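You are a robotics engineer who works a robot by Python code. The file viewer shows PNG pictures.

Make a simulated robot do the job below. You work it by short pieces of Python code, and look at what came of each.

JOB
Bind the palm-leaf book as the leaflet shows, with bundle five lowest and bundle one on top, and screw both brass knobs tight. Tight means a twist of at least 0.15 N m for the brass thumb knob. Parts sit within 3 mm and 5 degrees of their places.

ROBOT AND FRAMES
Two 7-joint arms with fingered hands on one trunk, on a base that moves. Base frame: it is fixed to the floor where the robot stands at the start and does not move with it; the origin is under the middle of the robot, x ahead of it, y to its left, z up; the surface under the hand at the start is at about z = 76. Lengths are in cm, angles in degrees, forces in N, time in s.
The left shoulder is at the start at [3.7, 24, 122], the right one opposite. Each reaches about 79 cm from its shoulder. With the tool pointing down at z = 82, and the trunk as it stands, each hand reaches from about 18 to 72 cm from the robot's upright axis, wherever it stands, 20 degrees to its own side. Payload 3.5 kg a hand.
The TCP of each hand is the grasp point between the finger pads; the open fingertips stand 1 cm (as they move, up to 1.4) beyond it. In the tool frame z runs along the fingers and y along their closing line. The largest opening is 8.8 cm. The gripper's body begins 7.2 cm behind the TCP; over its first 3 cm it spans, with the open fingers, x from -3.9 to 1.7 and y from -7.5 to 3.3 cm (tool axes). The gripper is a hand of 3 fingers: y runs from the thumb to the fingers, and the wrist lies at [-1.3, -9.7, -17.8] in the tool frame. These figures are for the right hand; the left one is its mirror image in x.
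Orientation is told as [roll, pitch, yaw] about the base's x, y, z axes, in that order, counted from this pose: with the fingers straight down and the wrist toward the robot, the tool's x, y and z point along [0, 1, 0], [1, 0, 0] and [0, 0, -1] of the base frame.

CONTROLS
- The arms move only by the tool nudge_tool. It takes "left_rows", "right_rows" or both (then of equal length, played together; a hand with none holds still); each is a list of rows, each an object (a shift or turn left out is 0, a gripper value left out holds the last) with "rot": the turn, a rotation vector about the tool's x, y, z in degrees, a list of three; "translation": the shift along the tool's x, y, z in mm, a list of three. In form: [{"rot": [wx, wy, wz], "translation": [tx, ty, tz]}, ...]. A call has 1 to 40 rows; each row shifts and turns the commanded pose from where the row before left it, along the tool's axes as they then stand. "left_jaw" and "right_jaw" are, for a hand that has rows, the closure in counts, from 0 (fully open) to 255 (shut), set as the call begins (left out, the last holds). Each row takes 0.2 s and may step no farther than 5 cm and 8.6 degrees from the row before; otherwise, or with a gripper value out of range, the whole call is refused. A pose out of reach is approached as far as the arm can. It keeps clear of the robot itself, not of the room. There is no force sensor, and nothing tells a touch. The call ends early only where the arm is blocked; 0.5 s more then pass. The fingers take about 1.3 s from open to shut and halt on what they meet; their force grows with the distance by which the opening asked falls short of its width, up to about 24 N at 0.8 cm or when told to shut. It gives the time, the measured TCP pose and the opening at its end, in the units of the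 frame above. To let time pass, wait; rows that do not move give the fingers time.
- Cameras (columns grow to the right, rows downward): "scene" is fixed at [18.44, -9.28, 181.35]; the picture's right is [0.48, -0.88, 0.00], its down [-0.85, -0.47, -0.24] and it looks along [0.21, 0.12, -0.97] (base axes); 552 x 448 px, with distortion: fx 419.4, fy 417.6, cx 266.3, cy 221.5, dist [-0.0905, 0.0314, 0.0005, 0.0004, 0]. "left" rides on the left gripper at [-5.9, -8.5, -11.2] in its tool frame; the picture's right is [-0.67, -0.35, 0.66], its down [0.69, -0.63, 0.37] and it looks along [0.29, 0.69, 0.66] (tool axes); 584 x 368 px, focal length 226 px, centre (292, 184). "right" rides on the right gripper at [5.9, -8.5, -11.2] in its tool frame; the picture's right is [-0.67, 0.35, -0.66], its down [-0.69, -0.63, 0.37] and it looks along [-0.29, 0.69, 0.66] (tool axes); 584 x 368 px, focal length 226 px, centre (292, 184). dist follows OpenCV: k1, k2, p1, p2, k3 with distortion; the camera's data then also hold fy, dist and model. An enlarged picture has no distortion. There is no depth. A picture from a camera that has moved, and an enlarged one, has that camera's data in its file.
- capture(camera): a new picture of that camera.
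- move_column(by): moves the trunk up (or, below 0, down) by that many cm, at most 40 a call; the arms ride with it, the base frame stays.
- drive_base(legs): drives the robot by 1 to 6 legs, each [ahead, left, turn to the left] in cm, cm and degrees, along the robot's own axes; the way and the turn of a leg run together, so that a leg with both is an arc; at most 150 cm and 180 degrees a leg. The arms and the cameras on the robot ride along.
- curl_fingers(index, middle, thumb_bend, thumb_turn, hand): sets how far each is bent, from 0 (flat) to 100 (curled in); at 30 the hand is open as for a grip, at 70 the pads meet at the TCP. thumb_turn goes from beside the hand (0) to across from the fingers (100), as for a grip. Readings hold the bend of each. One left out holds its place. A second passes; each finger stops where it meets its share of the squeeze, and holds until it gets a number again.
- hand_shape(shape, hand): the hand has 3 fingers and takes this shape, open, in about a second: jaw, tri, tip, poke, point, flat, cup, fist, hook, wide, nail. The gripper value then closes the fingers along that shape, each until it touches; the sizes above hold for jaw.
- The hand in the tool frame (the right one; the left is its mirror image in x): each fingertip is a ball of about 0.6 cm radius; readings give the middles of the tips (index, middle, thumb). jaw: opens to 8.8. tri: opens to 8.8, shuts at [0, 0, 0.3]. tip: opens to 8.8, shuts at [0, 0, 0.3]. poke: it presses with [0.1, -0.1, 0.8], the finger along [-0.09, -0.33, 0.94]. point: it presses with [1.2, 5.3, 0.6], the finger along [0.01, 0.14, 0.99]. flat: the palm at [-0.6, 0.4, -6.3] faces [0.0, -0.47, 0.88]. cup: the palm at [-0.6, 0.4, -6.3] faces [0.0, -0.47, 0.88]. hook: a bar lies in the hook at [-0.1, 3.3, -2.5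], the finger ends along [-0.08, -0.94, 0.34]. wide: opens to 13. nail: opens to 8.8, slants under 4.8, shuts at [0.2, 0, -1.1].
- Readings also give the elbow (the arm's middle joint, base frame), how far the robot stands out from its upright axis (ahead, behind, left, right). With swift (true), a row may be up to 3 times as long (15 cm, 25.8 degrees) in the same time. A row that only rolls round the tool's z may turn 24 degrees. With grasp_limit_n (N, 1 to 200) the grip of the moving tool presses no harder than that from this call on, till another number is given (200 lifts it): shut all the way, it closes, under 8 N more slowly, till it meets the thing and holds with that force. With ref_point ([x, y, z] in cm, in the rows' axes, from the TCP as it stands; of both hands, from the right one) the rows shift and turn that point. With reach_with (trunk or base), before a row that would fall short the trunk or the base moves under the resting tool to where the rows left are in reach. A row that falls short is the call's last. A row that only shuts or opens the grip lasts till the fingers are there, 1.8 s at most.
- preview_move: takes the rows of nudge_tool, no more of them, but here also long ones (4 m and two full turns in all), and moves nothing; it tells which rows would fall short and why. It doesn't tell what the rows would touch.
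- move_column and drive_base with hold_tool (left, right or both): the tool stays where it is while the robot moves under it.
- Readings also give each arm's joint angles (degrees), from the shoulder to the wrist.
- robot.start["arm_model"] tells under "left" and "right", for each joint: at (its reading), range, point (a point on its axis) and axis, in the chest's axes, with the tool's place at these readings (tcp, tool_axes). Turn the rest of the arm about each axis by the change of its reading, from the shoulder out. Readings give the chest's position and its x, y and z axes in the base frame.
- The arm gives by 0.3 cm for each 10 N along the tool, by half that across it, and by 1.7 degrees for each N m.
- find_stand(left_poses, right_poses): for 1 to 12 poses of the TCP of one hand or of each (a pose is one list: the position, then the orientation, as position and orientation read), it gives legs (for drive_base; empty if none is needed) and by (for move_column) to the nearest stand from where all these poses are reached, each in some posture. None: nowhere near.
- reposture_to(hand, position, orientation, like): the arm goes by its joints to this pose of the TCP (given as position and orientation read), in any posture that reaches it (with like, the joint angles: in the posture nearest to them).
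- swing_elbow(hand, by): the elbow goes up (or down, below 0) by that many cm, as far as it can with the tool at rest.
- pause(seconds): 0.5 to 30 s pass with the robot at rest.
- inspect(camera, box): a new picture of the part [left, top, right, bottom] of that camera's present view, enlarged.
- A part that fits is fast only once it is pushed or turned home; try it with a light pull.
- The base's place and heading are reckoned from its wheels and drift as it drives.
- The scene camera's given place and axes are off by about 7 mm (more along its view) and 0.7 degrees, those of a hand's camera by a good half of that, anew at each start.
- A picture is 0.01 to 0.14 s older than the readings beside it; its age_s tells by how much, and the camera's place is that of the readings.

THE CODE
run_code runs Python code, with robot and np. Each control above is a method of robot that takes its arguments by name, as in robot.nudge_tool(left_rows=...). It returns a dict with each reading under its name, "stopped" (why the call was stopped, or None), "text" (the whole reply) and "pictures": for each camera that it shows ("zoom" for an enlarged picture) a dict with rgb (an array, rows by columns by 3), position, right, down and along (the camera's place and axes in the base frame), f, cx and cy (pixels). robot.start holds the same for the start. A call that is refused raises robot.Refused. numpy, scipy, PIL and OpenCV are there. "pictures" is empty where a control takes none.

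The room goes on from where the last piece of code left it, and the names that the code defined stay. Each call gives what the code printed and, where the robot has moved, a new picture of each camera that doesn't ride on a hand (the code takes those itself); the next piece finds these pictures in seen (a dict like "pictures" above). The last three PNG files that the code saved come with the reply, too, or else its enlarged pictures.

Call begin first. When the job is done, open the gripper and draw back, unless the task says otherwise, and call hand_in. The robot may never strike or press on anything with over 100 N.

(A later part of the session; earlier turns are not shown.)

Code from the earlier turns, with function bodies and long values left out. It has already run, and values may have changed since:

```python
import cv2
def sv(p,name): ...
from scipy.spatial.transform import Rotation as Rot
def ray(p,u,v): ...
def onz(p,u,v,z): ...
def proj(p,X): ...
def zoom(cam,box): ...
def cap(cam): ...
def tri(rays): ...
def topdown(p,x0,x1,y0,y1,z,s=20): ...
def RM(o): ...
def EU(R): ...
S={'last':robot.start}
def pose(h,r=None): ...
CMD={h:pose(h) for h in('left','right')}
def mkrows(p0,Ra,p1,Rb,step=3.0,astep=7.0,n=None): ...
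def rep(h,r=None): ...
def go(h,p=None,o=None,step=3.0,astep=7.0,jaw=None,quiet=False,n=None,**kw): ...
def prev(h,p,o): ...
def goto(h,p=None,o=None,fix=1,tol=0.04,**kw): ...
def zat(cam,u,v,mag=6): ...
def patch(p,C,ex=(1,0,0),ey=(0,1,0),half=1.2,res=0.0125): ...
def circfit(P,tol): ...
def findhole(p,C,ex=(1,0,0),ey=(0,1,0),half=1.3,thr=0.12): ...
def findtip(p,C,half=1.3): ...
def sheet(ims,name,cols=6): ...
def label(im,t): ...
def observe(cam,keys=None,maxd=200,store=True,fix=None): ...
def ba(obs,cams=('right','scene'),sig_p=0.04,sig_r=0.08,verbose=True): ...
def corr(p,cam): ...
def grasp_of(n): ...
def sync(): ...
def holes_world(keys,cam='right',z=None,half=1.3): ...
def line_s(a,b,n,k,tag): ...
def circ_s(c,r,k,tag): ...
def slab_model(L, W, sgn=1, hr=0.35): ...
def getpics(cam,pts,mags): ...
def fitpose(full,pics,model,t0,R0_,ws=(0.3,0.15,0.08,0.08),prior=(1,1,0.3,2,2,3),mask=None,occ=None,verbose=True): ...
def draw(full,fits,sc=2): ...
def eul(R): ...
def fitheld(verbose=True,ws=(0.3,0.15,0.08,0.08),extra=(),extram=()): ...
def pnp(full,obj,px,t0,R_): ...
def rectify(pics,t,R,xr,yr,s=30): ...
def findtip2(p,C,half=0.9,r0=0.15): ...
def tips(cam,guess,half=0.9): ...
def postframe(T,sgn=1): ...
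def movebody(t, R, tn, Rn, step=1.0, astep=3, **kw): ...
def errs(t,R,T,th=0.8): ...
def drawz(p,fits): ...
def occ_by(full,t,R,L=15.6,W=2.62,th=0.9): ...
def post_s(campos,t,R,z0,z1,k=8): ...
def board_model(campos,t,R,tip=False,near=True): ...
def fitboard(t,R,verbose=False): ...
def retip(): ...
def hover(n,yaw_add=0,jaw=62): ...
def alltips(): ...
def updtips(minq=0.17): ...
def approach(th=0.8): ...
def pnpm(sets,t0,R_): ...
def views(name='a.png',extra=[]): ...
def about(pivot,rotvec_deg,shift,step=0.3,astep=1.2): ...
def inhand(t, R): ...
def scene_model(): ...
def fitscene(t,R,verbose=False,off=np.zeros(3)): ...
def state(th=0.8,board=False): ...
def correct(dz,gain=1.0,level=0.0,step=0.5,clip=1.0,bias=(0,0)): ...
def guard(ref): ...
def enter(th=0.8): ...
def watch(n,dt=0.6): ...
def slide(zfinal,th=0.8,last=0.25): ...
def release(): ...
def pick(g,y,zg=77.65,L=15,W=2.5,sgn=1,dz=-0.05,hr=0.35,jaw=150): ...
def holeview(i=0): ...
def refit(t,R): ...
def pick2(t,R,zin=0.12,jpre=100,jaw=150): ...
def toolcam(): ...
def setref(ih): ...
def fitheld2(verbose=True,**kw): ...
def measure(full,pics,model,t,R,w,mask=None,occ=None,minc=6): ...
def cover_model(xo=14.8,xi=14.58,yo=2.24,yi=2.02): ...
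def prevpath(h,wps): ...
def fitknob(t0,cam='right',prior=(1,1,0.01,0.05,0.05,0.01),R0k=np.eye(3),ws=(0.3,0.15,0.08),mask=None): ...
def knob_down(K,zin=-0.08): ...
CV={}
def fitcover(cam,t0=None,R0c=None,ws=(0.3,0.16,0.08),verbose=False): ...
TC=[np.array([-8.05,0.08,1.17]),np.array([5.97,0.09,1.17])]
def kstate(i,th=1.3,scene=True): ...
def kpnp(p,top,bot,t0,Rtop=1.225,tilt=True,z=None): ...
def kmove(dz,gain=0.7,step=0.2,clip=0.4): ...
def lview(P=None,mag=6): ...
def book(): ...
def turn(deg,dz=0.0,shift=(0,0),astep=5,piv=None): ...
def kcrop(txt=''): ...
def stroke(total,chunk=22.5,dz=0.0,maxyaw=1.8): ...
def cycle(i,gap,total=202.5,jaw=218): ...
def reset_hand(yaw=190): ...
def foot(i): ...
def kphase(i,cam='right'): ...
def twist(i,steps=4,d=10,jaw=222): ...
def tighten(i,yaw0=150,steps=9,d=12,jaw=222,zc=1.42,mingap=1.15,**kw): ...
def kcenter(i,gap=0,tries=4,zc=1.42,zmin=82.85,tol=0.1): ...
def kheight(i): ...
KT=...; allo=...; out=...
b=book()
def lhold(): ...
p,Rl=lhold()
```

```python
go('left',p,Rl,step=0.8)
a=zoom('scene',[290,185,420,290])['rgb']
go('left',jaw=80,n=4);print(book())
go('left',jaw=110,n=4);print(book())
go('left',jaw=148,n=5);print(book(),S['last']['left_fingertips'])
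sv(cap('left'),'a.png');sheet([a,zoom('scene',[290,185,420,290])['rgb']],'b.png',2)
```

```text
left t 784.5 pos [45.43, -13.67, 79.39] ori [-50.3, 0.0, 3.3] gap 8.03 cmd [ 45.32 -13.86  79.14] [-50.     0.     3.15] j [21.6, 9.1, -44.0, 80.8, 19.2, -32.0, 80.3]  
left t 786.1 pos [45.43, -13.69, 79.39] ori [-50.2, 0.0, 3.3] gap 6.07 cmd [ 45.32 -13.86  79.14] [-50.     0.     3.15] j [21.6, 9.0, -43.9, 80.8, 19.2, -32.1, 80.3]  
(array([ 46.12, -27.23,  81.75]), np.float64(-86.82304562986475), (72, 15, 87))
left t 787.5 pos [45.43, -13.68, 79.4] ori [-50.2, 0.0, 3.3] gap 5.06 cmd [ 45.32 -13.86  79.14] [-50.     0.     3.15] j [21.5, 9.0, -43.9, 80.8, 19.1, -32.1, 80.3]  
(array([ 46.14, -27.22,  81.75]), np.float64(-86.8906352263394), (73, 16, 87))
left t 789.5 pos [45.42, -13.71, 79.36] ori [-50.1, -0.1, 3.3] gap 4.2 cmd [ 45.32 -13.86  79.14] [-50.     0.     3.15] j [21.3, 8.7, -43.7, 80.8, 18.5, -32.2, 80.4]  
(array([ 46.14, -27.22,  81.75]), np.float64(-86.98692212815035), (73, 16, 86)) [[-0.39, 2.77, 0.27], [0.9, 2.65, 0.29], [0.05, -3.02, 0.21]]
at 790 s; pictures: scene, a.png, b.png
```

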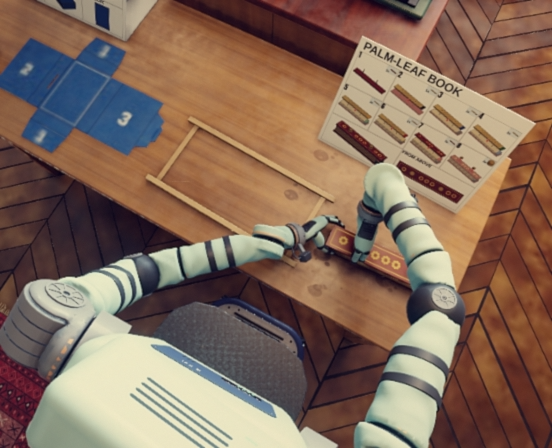

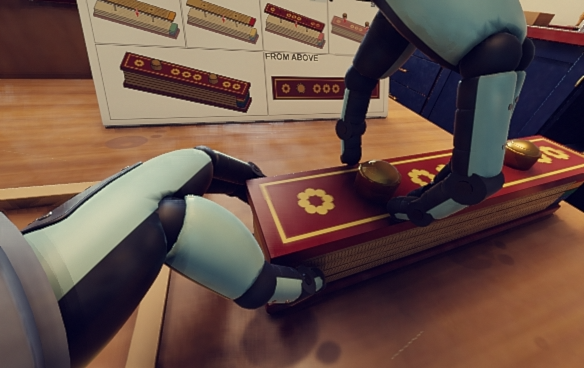

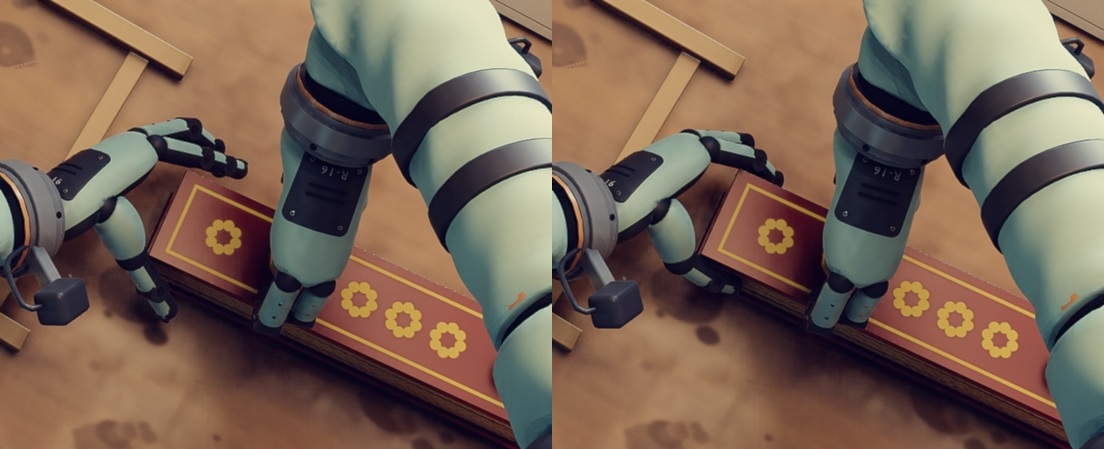

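```python
def run(i,steps=8,d=20,jaw=218,zc=1.45,yaw0=190,drift=(0.0002,0),mingap=1.25,stall=0.45):
    go('right',CMD['right'][0]+[0,0,0.05],jaw=150,n=4,quiet=True)
    reset_hand(yaw0);kcenter(i,zc=zc);kheight(i)
    ph,v=kphase(i);adv=[]
    go('right',jaw=jaw,n=5);cr=[kcrop('0')];ims=[v]
    for k in range(steps):
        turn(-d,astep=7,shift=np.array(drift)*d);p2,v=kphase(i);a=(ph-p2-d+24)%30-24+d;ph=p2;adv.append(round(float(a),1));cr.append(kcrop(f'{d*(k+1)} adv {a:.1f}'));ims.append(v)
        if S['last']['right_finger_gap']<mingap or S['last']['stopped']:break
        if len(adv)>2 and adv[-1]+adv[-2]<stall*2*d:break
    print('advance',adv,'sum %.1f'%sum(adv),book(),foot(i))
    sheet(cr,'a.png',5);sheet([cv2.resize(i,(300,300)) for i in ims],'b.png',5)
    return adv
adv=run(0,drift=(0.0015,0));KT+=sum(adv);print(KT)
```

```text
center (84, 10, 84) post foot in hand [-0.06  0.08  1.63] cmd z 83.11
  center (84, 10, 84) post foot in hand [-0.05  0.07  1.63] cmd z 82.98
  center (81, 10, 82) post foot in hand [0.01 0.06 1.47] cmd z 82.85
  knob rim height 1.475 lateral 0.05 n 29
  phase 1.2 centre 0.00 -0.13 r 1.23 score 15.5
right t 794.4 pos [45.5, -18.71, 83.26] ori [-0.3, -0.2, -169.4] gap 1.71 cmd [ 46.06 -18.3   82.85] [   0.    0. -170.] j [72.3, 21.4, -84.9, 48.2, 145.8, -122.2, -108.5]  
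turn -> [45.52, -18.67, 83.24] [0.1, -0.1, 171.1] 1.61 [[0.79, 1.43, 0.38], [-0.7, 1.42, 0.41], [-0.19, -1.64, 0.28]] 
  phase 14.4 centre -0.02 -0.10 r 1.23 score 14.0
turn -> [45.52, -18.63, 83.21] [0.2, 0.1, 150.7] 1.74 [[0.71, 1.42, 0.43], [-0.76, 1.3, 0.29], [-0.29, -1.68, 0.19]] 
  phase 22.6 centre -0.21 -0.11 r 1.17 score 7.0
turn -> [45.67, -18.77, 83.24] [0.1, -0.2, 130.8] 1.61 [[0.77, 1.49, 0.33], [-0.69, 1.35, 0.33], [-0.43, -1.72, 0.23]] 
  phase 6.0 centre -0.02 -0.07 r 1.23 score 14.8
turn -> [45.64, -18.75, 83.23] [0.0, 0.0, 111.0] 1.52 [[0.86, 1.38, 0.43], [-0.71, 1.41, 0.34], [-0.43, -1.72, 0.23]] 
  phase 16.3 centre 0.11 -0.05 r 1.23 score 15.8
turn -> [45.66, -18.95, 83.22] [0.2, -0.2, 90.8] 1.44 [[0.83, 1.63, 0.45], [-0.71, 1.36, 0.31], [-0.25, -1.74, 0.31]] 
  phase 25.4 centre -0.03 -0.06 r 1.19 score 11.9
turn -> [45.62, -18.93, 83.19] [0.0, 0.1, 70.8] 1.43 [[0.83, 1.63, 0.45], [-0.71, 1.33, 0.3], [-0.25, -1.74, 0.31]] 
  phase 5.3 centre -0.02 -0.05 r 1.22 score 14.9
turn -> [45.62, -18.97, 83.2] [0.0, -0.1, 50.8] 1.4 [[0.88, 1.38, 0.38], [-0.71, 1.33, 0.3], [-0.27, -1.78, 0.28]] 
  phase 16.9 centre 0.01 -0.04 r 1.22 score 14.8
turn -> [45.65, -18.96, 83.19] [0.2, 0.0, 30.9] 1.42 [[0.88, 1.38, 0.38], [-0.71, 1.33, 0.3], [-0.4, -1.87, 0.31]] 
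  phase 26.7 centre 0.00 -0.02 r 1.20 score 13.5
advance [16.8, 21.8, 16.6, 19.7, 20.9, 20.1, 18.3, 20.2] sum 154.4 (array([ 45.98, -27.28,  81.75]), np.float64(-87.65294908611978), (75, 14, 115)) (array([ 0.06, -0.06,  1.5 ]), (59, 14, 61))
847.4
at 803 s; pictures: scene, a.png, b.png
```

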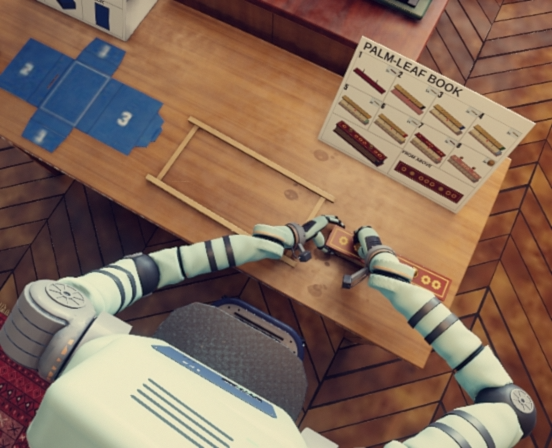

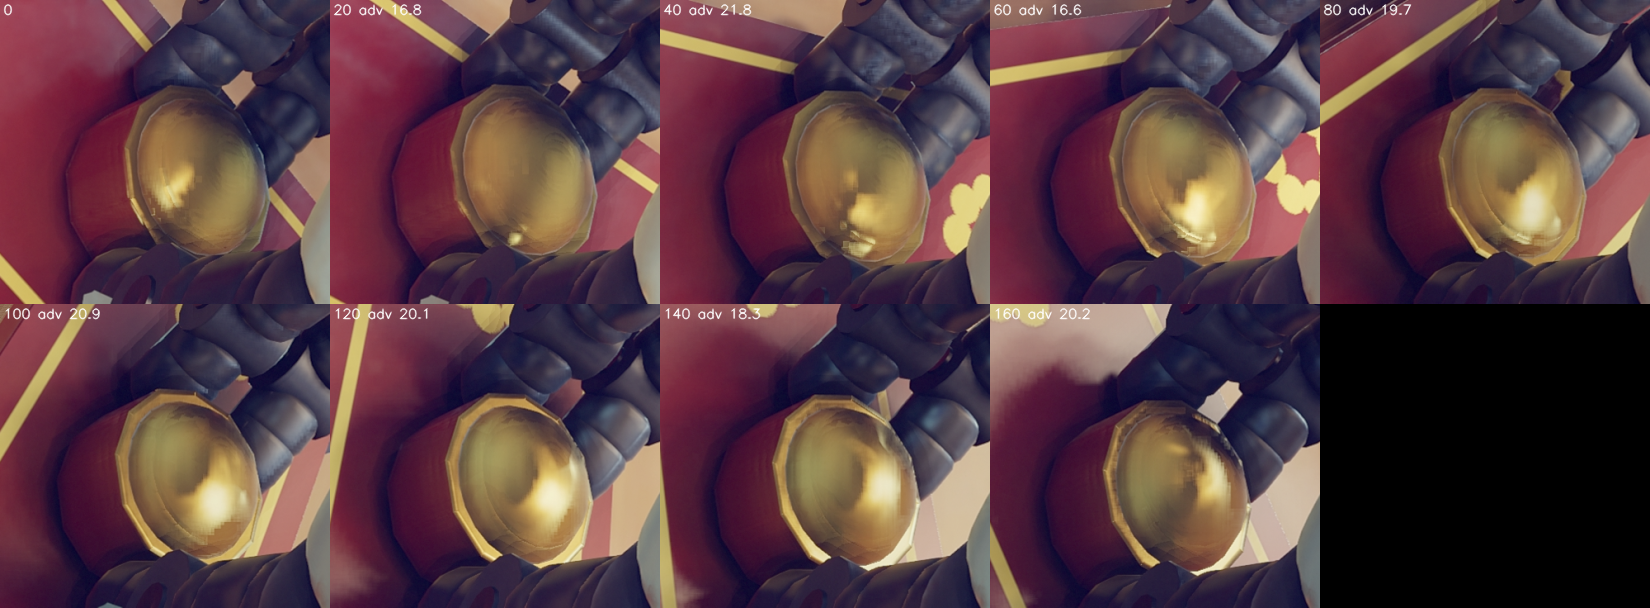

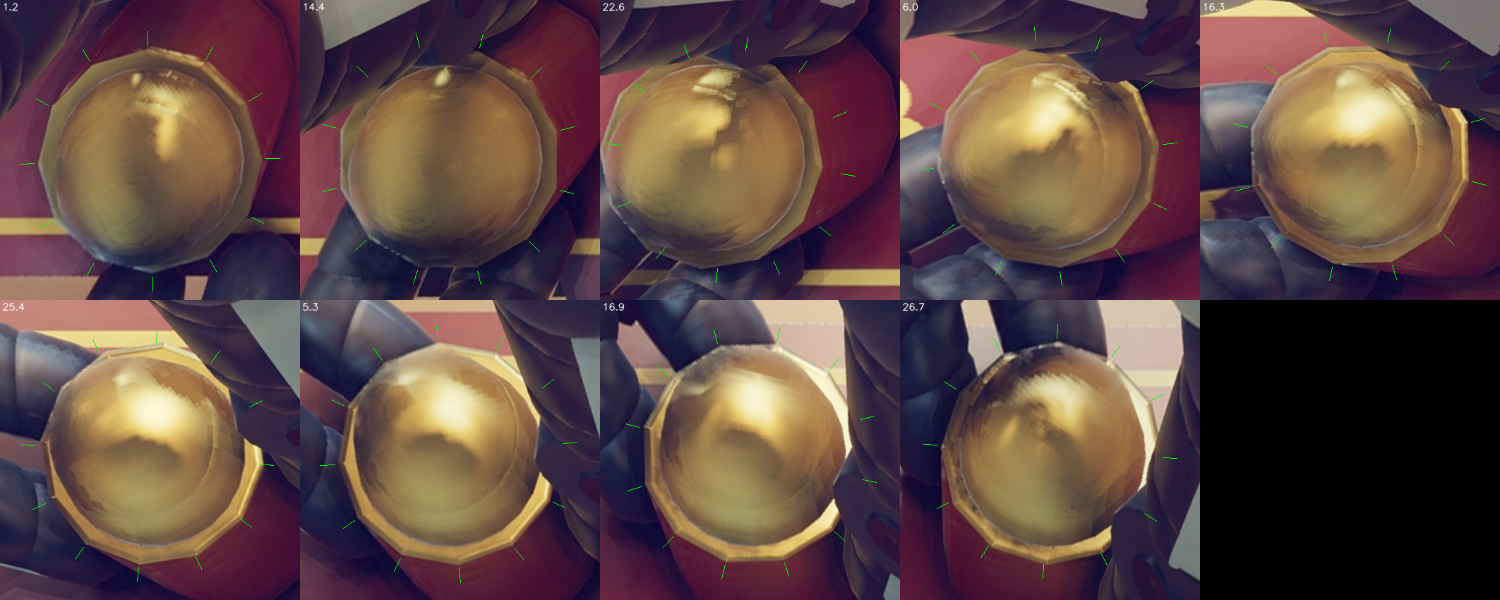

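```python
def kcenter(i,gap=0,tries=4,zc=1.42,tol=0.1):
    for j in range(tries):
        ih,q=foot(i)
        print('  center',q,'post foot in hand',ih,'cmd z %.2f meas %.2f'%(CMD['right'][0][2],S['last']['right_position'][2]))
        d=ih-np.array([0,0.06,zc])
        if np.abs(d[:2]).max()<tol and abs(d[2])<0.06:break
        assert np.abs(d).max()<1.5
        if j==tries-1:break
        pc,Rc=CMD['right'];p=pc+Rc@(d*0.75)
        if S['last']['right_position'][2]<83.05:p[2]=max(p[2],pc[2])
        go('right',p,step=0.3,quiet=True)
adv=run(0,drift=(0.0015,0),zc=1.46);KT+=sum(adv);print(KT)
```

```text
turn -> [45.71, -18.92, 83.29] [-0.1, -0.5, 111.0] 3.58 [[0.79, 2.35, 0.33], [-0.68, 2.39, 0.32], [0.01, -2.53, 0.1]] 
turn -> [45.93, -18.77, 83.19] [0.2, -0.1, -169.3] 3.58 [[0.79, 2.35, 0.33], [-0.68, 2.39, 0.32], [0.01, -2.53, 0.1]] 
  center (81, 9, 81) post foot in hand [-0.08  0.37  1.51] cmd z 83.00 meas 83.19
  center (85, 11, 87) post foot in hand [-0.09  0.13  1.55] cmd z 82.96 meas 83.23
  center (84, 11, 86) post foot in hand [ 0.   -0.    1.43] cmd z 82.90 meas 83.22
  knob rim height 1.445 lateral 0.05 n 30
  phase 26.0 centre 0.04 -0.11 r 1.20 score 12.3
right t 812.6 pos [45.31, -18.78, 83.27] ori [0.3, -0.2, -169.4] gap 1.81 cmd [ 45.99 -18.23  82.9 ] [   0.    0. -170.] j [72.0, 21.6, -84.5, 48.8, 145.3, -122.5, -107.6]  
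turn -> [45.49, -18.77, 83.27] [0.0, -0.2, 170.8] 1.54 [[0.89, 1.62, 0.39], [-0.79, 1.42, 0.23], [-0.17, -1.71, 0.31]] 
  phase 19.0 centre 0.01 -0.08 r 1.23 score 13.8
turn -> [45.53, -18.73, 83.25] [0.1, -0.1, 150.9] 1.47 [[0.89, 1.49, 0.38], [-0.71, 1.39, 0.24], [-0.31, -1.68, 0.29]] 
  phase 9.5 centre -0.27 -0.09 r 1.16 score 8.7
turn -> [45.66, -18.93, 83.19] [0.0, 0.0, 131.1] 1.53 [[0.84, 1.56, 0.37], [-0.71, 1.39, 0.24], [-0.24, -1.71, 0.29]] 
  phase 17.8 centre -0.21 -0.07 r 1.22 score 15.0
turn -> [45.66, -18.95, 83.18] [-0.2, 0.0, 110.7] 1.5 [[0.84, 1.56, 0.37], [-0.71, 1.39, 0.24], [-0.3, -1.7, 0.3]] 
  phase 8.2 centre -0.21 -0.19 r 1.20 score 6.6
turn -> [45.61, -18.97, 83.17] [-0.2, -0.3, 90.8] 1.51 [[0.72, 1.45, 0.45], [-0.71, 1.39, 0.24], [-0.37, -1.75, 0.32]] 
  phase 19.7 centre -0.17 0.22 r 1.14 score 6.4
turn -> [45.72, -18.79, 83.29] [0.3, 0.0, 70.7] 1.51 [[0.77, 1.54, 0.38], [-0.69, 1.22, 0.35], [-0.29, -1.7, 0.26]] 
  phase 22.1 centre 0.02 -0.06 r 1.22 score 15.5
advance [6.9, 9.5, 21.7, 9.6, 18.5, -2.4] sum 63.8 (array([ 45.95, -27.33,  81.75]), np.float64(-87.86915249231794), (60, 15, 73)) (array([0.03, 0.02, 1.5 ]), (52, 14, 53))
911.1999999999999
at 819 s; pictures: scene, a.png, b.png
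```

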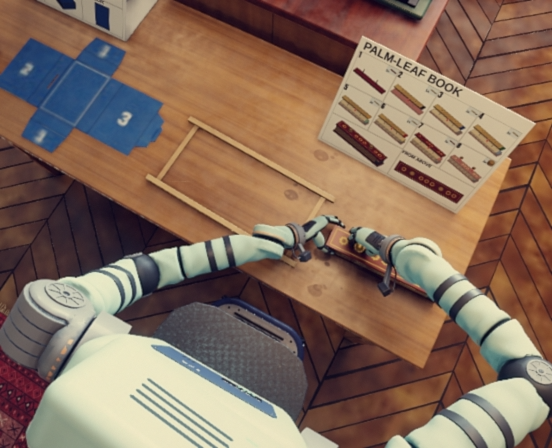

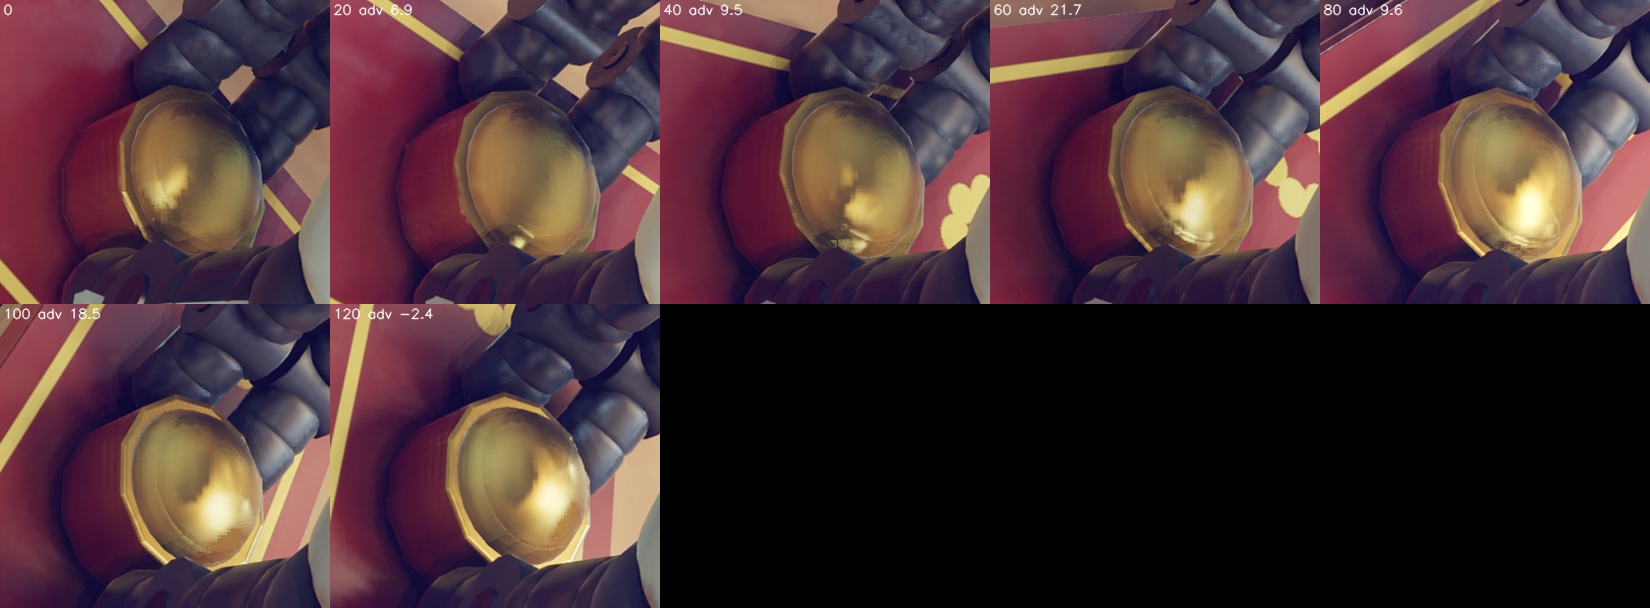

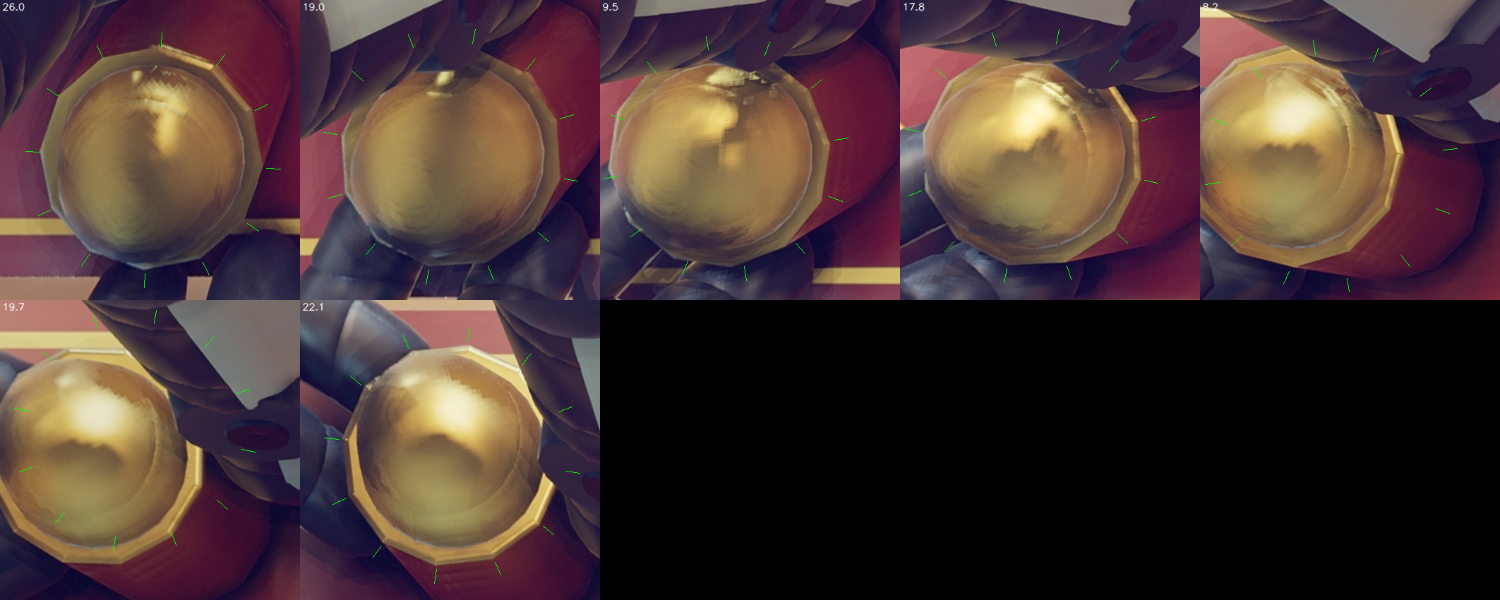

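```python
from scipy.optimize import minimize
def hphase(zr=0.08,rng=0.35):
    pt,Rt=toolcam();k0=pt+Rt@np.array([0,0,zr]);full=corr(cap('right'),'right')
    u,v=proj(full,k0)[0];z=corr(zat('right',u,v,5),'right')
    im,n,res=patch(z,k0,ex=np.array([1.,0,0]),ey=np.array([0,1.,0]),half=1.9,res=0.008)
    L=cv2.GaussianBlur(np.log(im.astype(np.float32)+12),(0,0),1.5)
    gx=np.stack([cv2.Sobel(L[...,c],cv2.CV_32F,1,0) for c in range(3)],-1);gy=np.stack([cv2.Sobel(L[...,c],cv2.CV_32F,0,1) for c in range(3)],-1)
    def sc(x):
        cx,cy,ph,rr=x;a=np.radians(ph+15+30*np.arange(12))[:,None];s=np.linspace(-0.28,0.28,9)[None,:]
        X=((cx+rr*np.cos(a)-s*np.sin(a))/res+(n-1)/2).astype(np.float32);Y=((cy+rr*np.sin(a)+s*np.cos(a))/res+(n-1)/2).astype(np.float32)
        g=cv2.remap(gx,X,Y,cv2.INTER_LINEAR)*np.cos(a)[...,None]+cv2.remap(gy,X,Y,cv2.INTER_LINEAR)*np.sin(a)[...,None]
        return np.sqrt(np.linalg.norm(g.mean(1),axis=1)).sum()
    G=np.arange(-rng,rng+.01,.03)
    c=sorted(((sc((cx,cy,ph,rr)),(cx,cy,ph,rr)) for cx in G for cy in G for ph in np.arange(0,30,5) for rr in(1.18,1.21)),reverse=True)
    best=None
    for s0,x0 in c[:8]:
        s=minimize(lambda y:-sc(np.array(x0)+y*[.01,.01,1,.01]),np.zeros(4),method='Nelder-Mead',options=dict(initial_simplex=np.vstack([np.zeros(4),np.eye(4)*1.5]),xatol=0.05,fatol=1e-3))
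        if best is None or s.fun<best[0]:best=(s.fun,np.array(x0)+s.x*[.01,.01,1,.01])
    cx,cy,ph,rr=best[1];vis=(255*(im/255.)**0.7).astype(np.uint8)
    for k in range(12):
        a=np.radians(ph+30*k);Rr=rr/np.cos(np.radians(15))
        cv2.line(vis,(int((cx+(Rr+.04)*np.cos(a))/res+n/2),int((cy+(Rr+.04)*np.sin(a))/res+n/2)),(int((cx+(Rr+.25)*np.cos(a))/res+n/2),int((cy+(Rr+.25)*np.sin(a))/res+n/2)),(0,255,0),2)
    by=book()[1];p=(ph-by)%30;ih=Rt.T@np.array([cx,cy,0])
    print(f'  phase {p:.1f} (book {by:.1f}) in hand {ih[0]:.2f} {ih[1]:.2f} r {rr:.2f} score {-best[0]:.1f}')
    return p,label(vis[::-1].copy(),f'{p:.1f}')
import time
t0=time.time();ph,v=hphase();print(time.time()-t0);ims=[v];cr=[kcrop('0')]
for k in range(2):
    turn(-20,astep=7,shift=(0.03,0));p2,v=hphase();print((ph-p2+4)%30-4);ph=p2;ims.append(v);cr.append(kcrop())
sheet(ims,'b.png',3);sheet(cr,'a.png',3)
```

```text
phase 21.3 (book -87.9) in hand 0.12 -0.06 r 1.21 score 15.2
6.88661527633667
turn -> [45.76, -18.77, 83.29] [0.0, -0.1, 50.7] 1.5 [[0.79, 1.38, 0.38], [-0.69, 1.22, 0.35], [-0.48, -1.87, 0.25]] 
  phase 2.2 (book -88.0) in hand 0.13 -0.11 r 1.22 score 14.5
19.17011042155727
turn -> [45.72, -18.78, 83.32] [0.1, -0.1, 30.6] 1.5 [[0.67, 1.3, 0.4], [-0.69, 1.22, 0.35], [-0.48, -1.87, 0.25]] 
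  phase 14.0 (book -88.2) in hand 0.11 -0.13 r 1.22 score 13.4
18.140591302245554
at 821 s; pictures: scene, b.png, a.png
```

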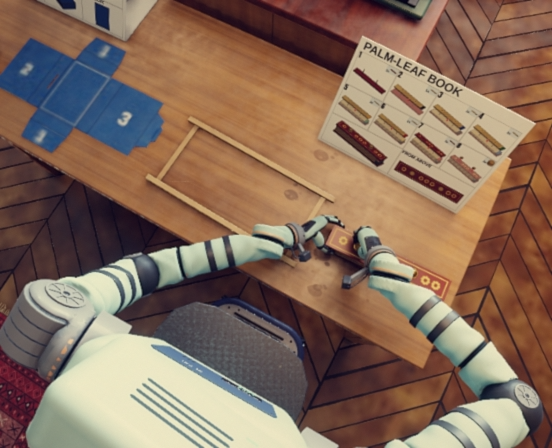

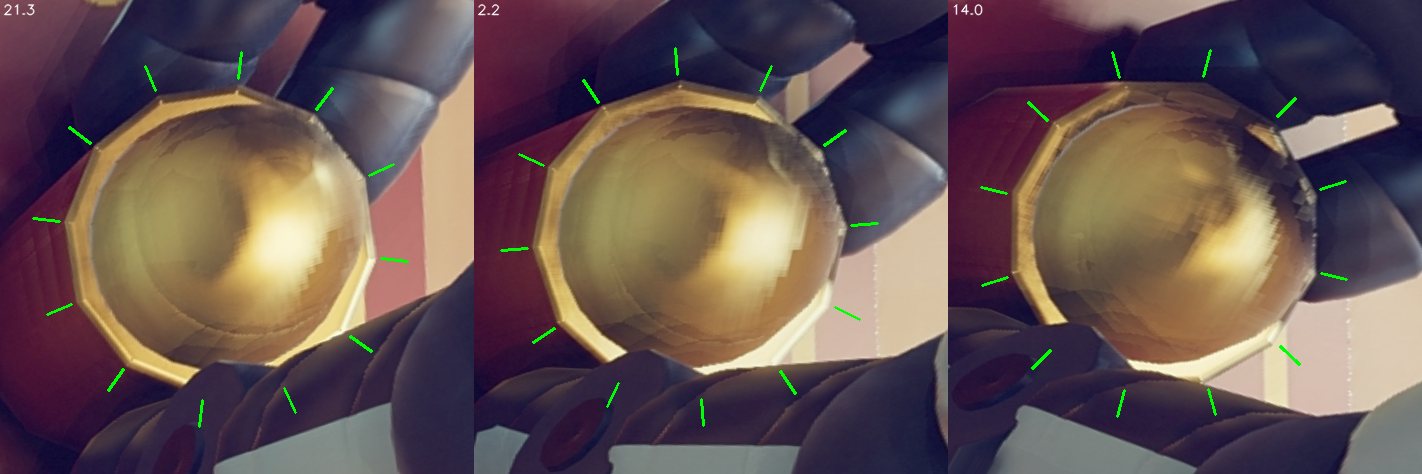

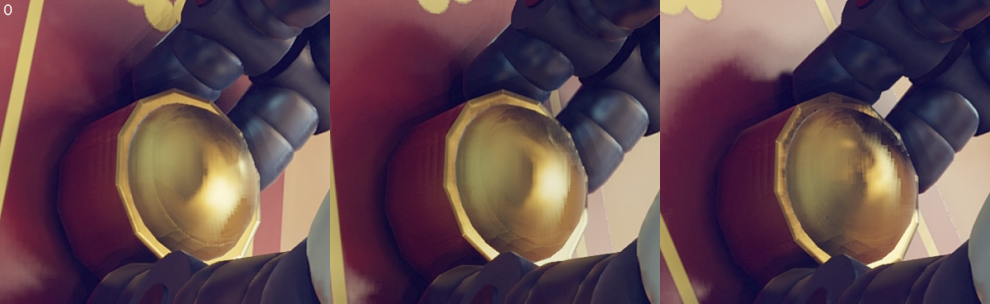

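```python
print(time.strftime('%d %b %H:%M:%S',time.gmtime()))
def run(i,steps=8,d=20,jaw=218,zc=1.45,yaw0=190,drift=(0.0015,0),mingap=1.25,stall=0.3,minsteps=4,**kw):
    go('right',CMD['right'][0]+[0,0,0.05],jaw=150,n=4,quiet=True)
    reset_hand(yaw0)
    CV['right']=(CV['scene'][0]+[0.02,0.37,0.1],CV['scene'][1])
    kcenter(i,zc=zc);kheight(i)
    ph,v=hphase(rng=0.2);adv=[]
    go('right',jaw=jaw,n=5,**kw);cr=[kcrop('0')];ims=[v]
    for k in range(steps):
        turn(-d,astep=7,shift=np.array(drift)*d);p2,v=hphase();a=(ph-p2+4)%30-4;ph=p2;adv.append(round(float(a),1));cr.append(kcrop(f'{d*(k+1)} adv {a:.1f}'));ims.append(v)
        if S['last']['right_finger_gap']<mingap or S['last']['stopped']:break
        if len(adv)>=minsteps and adv[-1]+adv[-2]<stall*2*d:break
    print('advance',adv,'sum %.1f'%sum(adv),book())
    sheet(cr,'a.png',5);sheet([cv2.resize(i,(300,300)) for i in ims],'b.png',5)
    return adv
KT=978
adv=run(0);KT+=sum(adv);print(KT)
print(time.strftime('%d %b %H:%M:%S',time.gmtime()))
```

```text
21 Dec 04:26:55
turn -> [45.63, -18.84, 83.24] [0.0, -0.5, 110.7] 3.45 [[0.69, 2.35, 0.4], [-0.69, 2.36, 0.33], [0.0, -2.48, 0.22]] 
turn -> [45.83, -18.84, 83.34] [0.2, 0.1, -169.3] 3.45 [[0.69, 2.35, 0.4], [-0.69, 2.36, 0.33], [0.0, -2.48, 0.22]] 
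  center (82, 10, 83) post foot in hand [-0.07  0.39  1.58] cmd z 83.05 meas 83.34
  center (81, 11, 82) post foot in hand [-0.02  0.16  1.46] cmd z 82.95 meas 83.17
  center (85, 11, 86) post foot in hand [ 0.03 -0.05  1.45] cmd z 82.94 meas 83.24
  center (84, 11, 85) post foot in hand [-0.05  0.01  1.47] cmd z 82.94 meas 83.20
  knob rim height 1.417 lateral 0.05 n 32
  phase 8.4 (book -88.3) in hand -0.01 0.06 r 1.22 score 15.7
right t 831.4 pos [45.51, -18.95, 83.2] ori [0.1, -0.2, -169.2] gap 1.67 cmd [ 45.99 -18.23  82.94] [   0.    0. -170.] j [72.0, 22.0, -84.4, 49.5, 145.3, -122.5, -107.5]  
turn -> [45.54, -18.99, 83.19] [0.2, -0.1, 170.7] 1.69 [[0.81, 1.44, 0.42], [-0.85, 1.65, 0.42], [0.17, -1.7, 0.27]] 
  phase 18.2 (book -88.3) in hand -0.12 0.04 r 1.22 score 11.8
turn -> [45.37, -18.97, 83.29] [0.2, -0.2, 150.7] 1.68 [[0.82, 1.35, 0.26], [-0.81, 1.49, 0.36], [0.16, -1.77, 0.28]] 
  phase 25.4 (book -88.3) in hand -0.13 -0.01 r 1.22 score 12.1
turn -> [45.37, -18.95, 83.29] [0.0, -0.1, 131.0] 1.69 [[0.79, 1.47, 0.41], [-0.81, 1.49, 0.36], [0.16, -1.77, 0.28]] 
  phase 4.2 (book -88.3) in hand -0.15 -0.02 r 1.21 score 12.6
turn -> [45.39, -18.94, 83.27] [0.1, -0.3, 110.3] 1.69 [[0.81, 1.33, 0.32], [-0.81, 1.49, 0.36], [0.23, -1.73, 0.32]] 
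  phase 11.7 (book -88.3) in hand -0.17 -0.02 r 1.21 score 12.0
turn -> [45.37, -18.91, 83.22] [-0.2, -0.3, 90.9] 1.74 [[0.81, 1.33, 0.32], [-0.85, 1.52, 0.31], [0.19, -1.77, 0.35]] 
  phase 22.0 (book -88.3) in hand -0.25 -0.07 r 1.23 score 11.6
turn -> [45.42, -18.86, 83.19] [0.1, -0.3, 70.6] 1.72 [[0.81, 1.33, 0.32], [-0.85, 1.52, 0.31], [0.19, -1.77, 0.35]] 
  phase 2.6 (book -88.2) in hand -0.27 -0.07 r 1.22 score 12.9
turn -> [45.54, -18.96, 83.41] [0.2, -0.2, 50.8] 1.69 [[0.81, 1.33, 0.32], [-0.85, 1.52, 0.31], [0.34, -1.65, 0.31]] 
  phase 10.9 (book -88.2) in hand -0.26 -0.08 r 1.22 score 13.5
turn -> [45.68, -18.79, 83.22] [0.3, -0.4, 30.2] 1.68 [[0.82, 1.17, 0.36], [-0.85, 1.52, 0.31], [0.27, -1.67, 0.3]] 
  phase 20.9 (book -88.2) in hand -0.26 -0.10 r 1.21 score 13.0
advance [20.1, 22.8, 21.2, 22.5, 19.7, 19.4, 21.7, 20.0] sum 167.4 (array([ 46.  , -27.44,  81.75]), np.float64(-88.16496125726889), (81, 14, 122))
1145.4
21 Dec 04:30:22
at 839 s; pictures: scene, a.png, b.png
```

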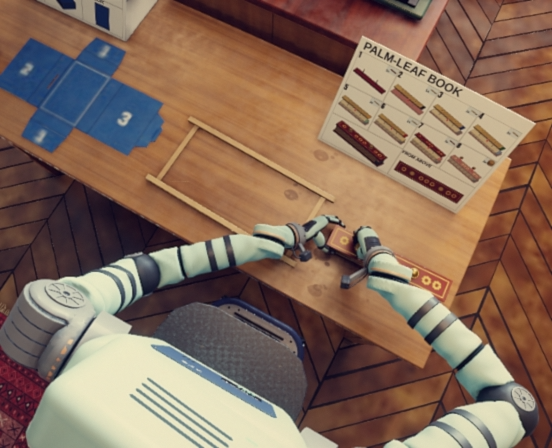

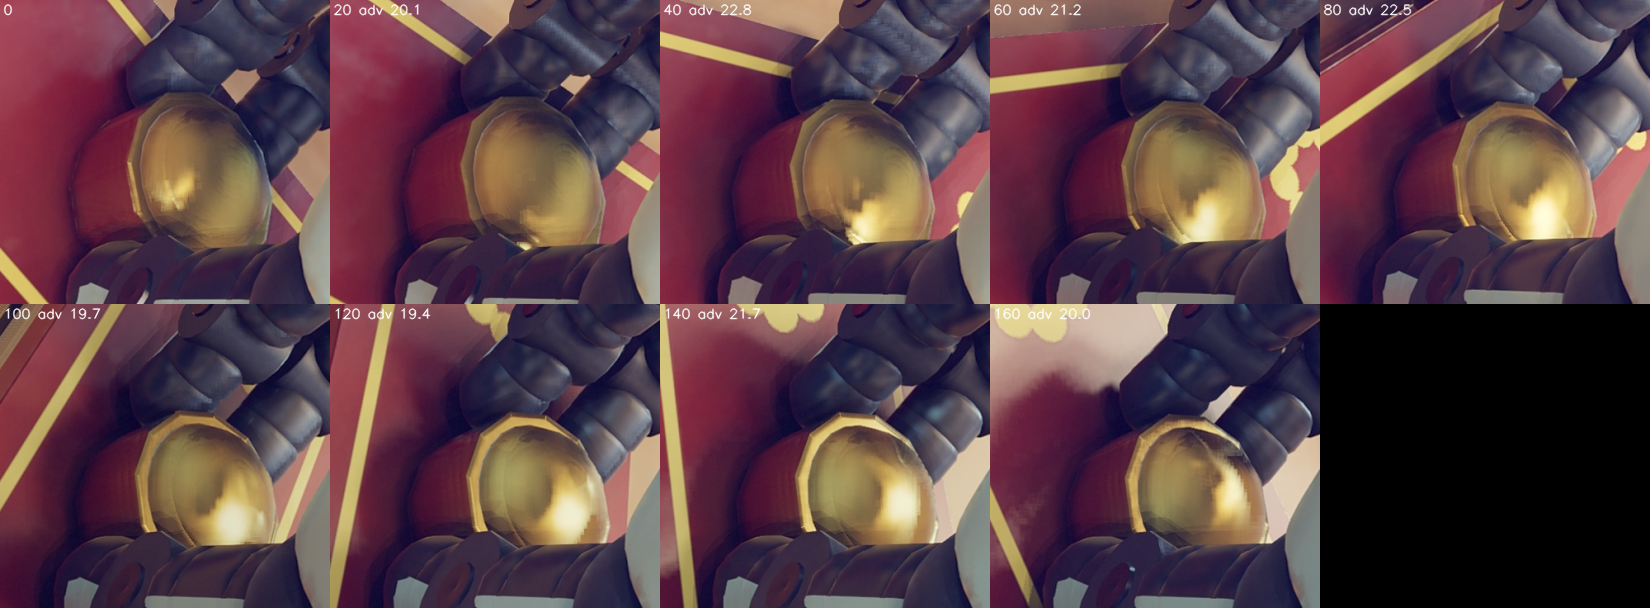

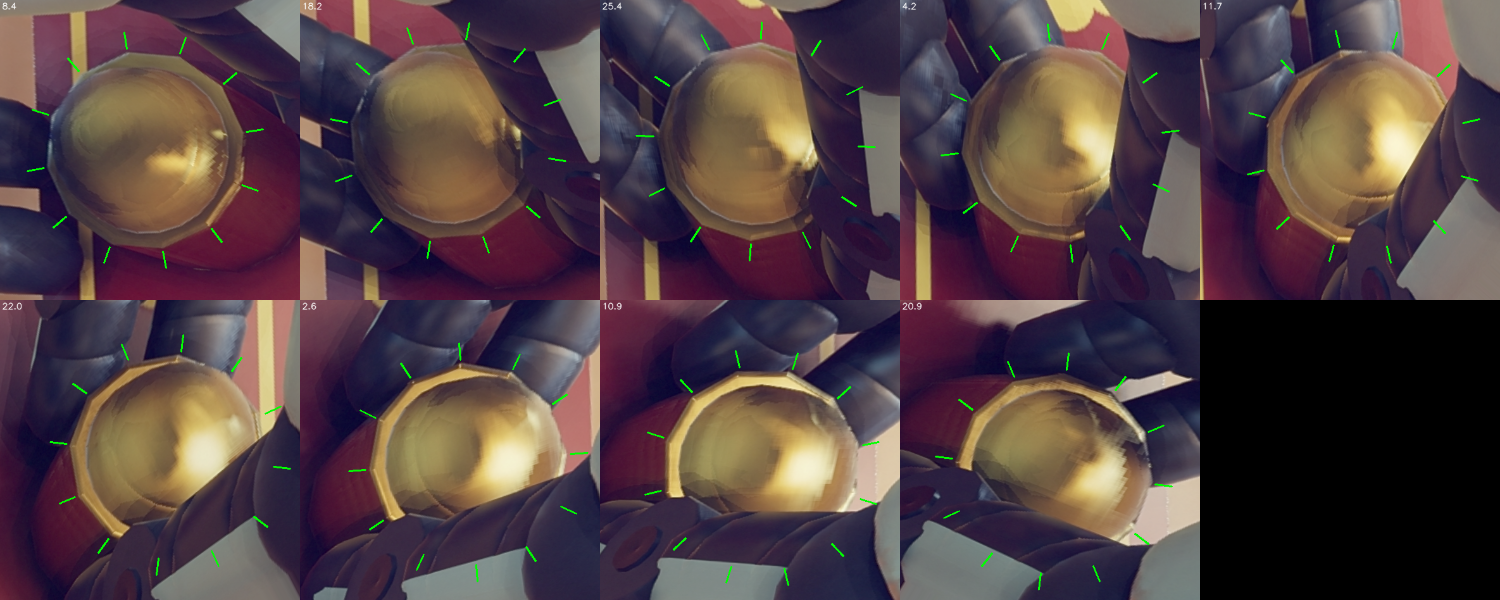

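```python
adv=run(0,jaw=216);KT+=sum(adv);print(KT)
```

```text
turn -> [45.52, -18.94, 83.28] [0.0, -0.3, 110.7] 3.49 [[0.75, 2.41, 0.29], [-0.79, 2.31, 0.3], [-0.05, -2.4, 0.19]] 
turn -> [45.88, -18.87, 83.39] [0.1, -0.1, -169.4] 3.49 [[0.75, 2.41, 0.29], [-0.79, 2.31, 0.3], [-0.05, -2.4, 0.19]] 
  center (84, 10, 84) post foot in hand [-0.12  0.3   1.72] cmd z 83.09 meas 83.39
  center (81, 10, 81) post foot in hand [-0.03  0.19  1.47] cmd z 82.89 meas 83.08
  center (82, 10, 82) post foot in hand [0.   0.14 1.45] cmd z 82.88 meas 83.07
  knob rim height 1.374 lateral 0.07 n 32
  phase 22.6 (book -88.1) in hand 0.07 0.18 r 1.22 score 16.1
right t 849.8 pos [45.51, -18.83, 83.23] ori [0.2, 0.0, -169.6] gap 1.86 cmd [ 45.93 -18.16  82.88] [   0.    0. -170.] j [71.5, 21.7, -83.4, 49.0, 144.5, -122.9, -107.2]  
turn -> [45.46, -18.82, 83.25] [0.1, 0.1, 170.6] 1.72 [[0.7, 1.54, 0.28], [-0.74, 1.38, 0.3], [-0.22, -1.66, 0.35]] 
  phase 13.1 (book -88.1) in hand 0.11 -0.07 r 1.22 score 13.2
turn -> [45.49, -18.81, 83.27] [0.1, 0.1, 150.7] 1.58 [[0.76, 1.45, 0.43], [-0.85, 1.38, 0.32], [-0.43, -1.68, 0.29]] 
  phase 27.1 (book -88.2) in hand 0.14 -0.06 r 1.21 score 13.9
turn -> [45.53, -18.85, 83.28] [0.0, -0.1, 130.7] 1.59 [[0.76, 1.45, 0.43], [-0.85, 1.38, 0.32], [-0.43, -1.68, 0.29]] 
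  phase 8.1 (book -88.3) in hand 0.15 -0.06 r 1.21 score 14.9
turn -> [45.59, -18.84, 83.25] [-0.2, 0.1, 110.7] 1.59 [[0.76, 1.45, 0.43], [-0.85, 1.38, 0.32], [-0.43, -1.68, 0.29]] 
  phase 17.6 (book -88.3) in hand 0.18 -0.06 r 1.22 score 15.3
turn -> [45.56, -18.87, 83.26] [-0.3, -0.1, 90.8] 1.61 [[0.9, 1.44, 0.32], [-0.85, 1.38, 0.32], [-0.43, -1.68, 0.29]] 
  phase 29.0 (book -88.4) in hand 0.16 -0.08 r 1.22 score 14.4
turn -> [45.62, -18.85, 83.31] [-0.1, 0.1, 70.6] 1.63 [[0.71, 1.5, 0.31], [-0.85, 1.38, 0.32], [-0.48, -1.73, 0.15]] 
  phase 9.7 (book -88.4) in hand 0.08 -0.08 r 1.22 score 15.5
turn -> [45.58, -18.88, 83.32] [-0.2, 0.2, 50.4] 1.68 [[0.71, 1.5, 0.31], [-0.85, 1.38, 0.32], [-0.49, -1.57, 0.16]] 
  phase 21.7 (book -88.5) in hand 0.09 -0.05 r 1.20 score 15.3
turn -> [45.4, -19.1, 83.22] [-0.2, -0.3, 30.4] 1.67 [[0.71, 1.5, 0.31], [-0.85, 1.38, 0.32], [-0.52, -1.58, 0.19]] 
  phase 3.2 (book -88.6) in hand 0.07 -0.03 r 1.19 score 13.8
advance [9.5, 16.0, 19.0, 20.6, 18.6, 19.3, 18.0, 18.5] sum 139.5 (array([ 45.78, -27.36,  81.75]), np.float64(-88.56650401368549), (84, 14, 121))
1284.9
at 858 s; pictures: scene, a.png, b.png
```

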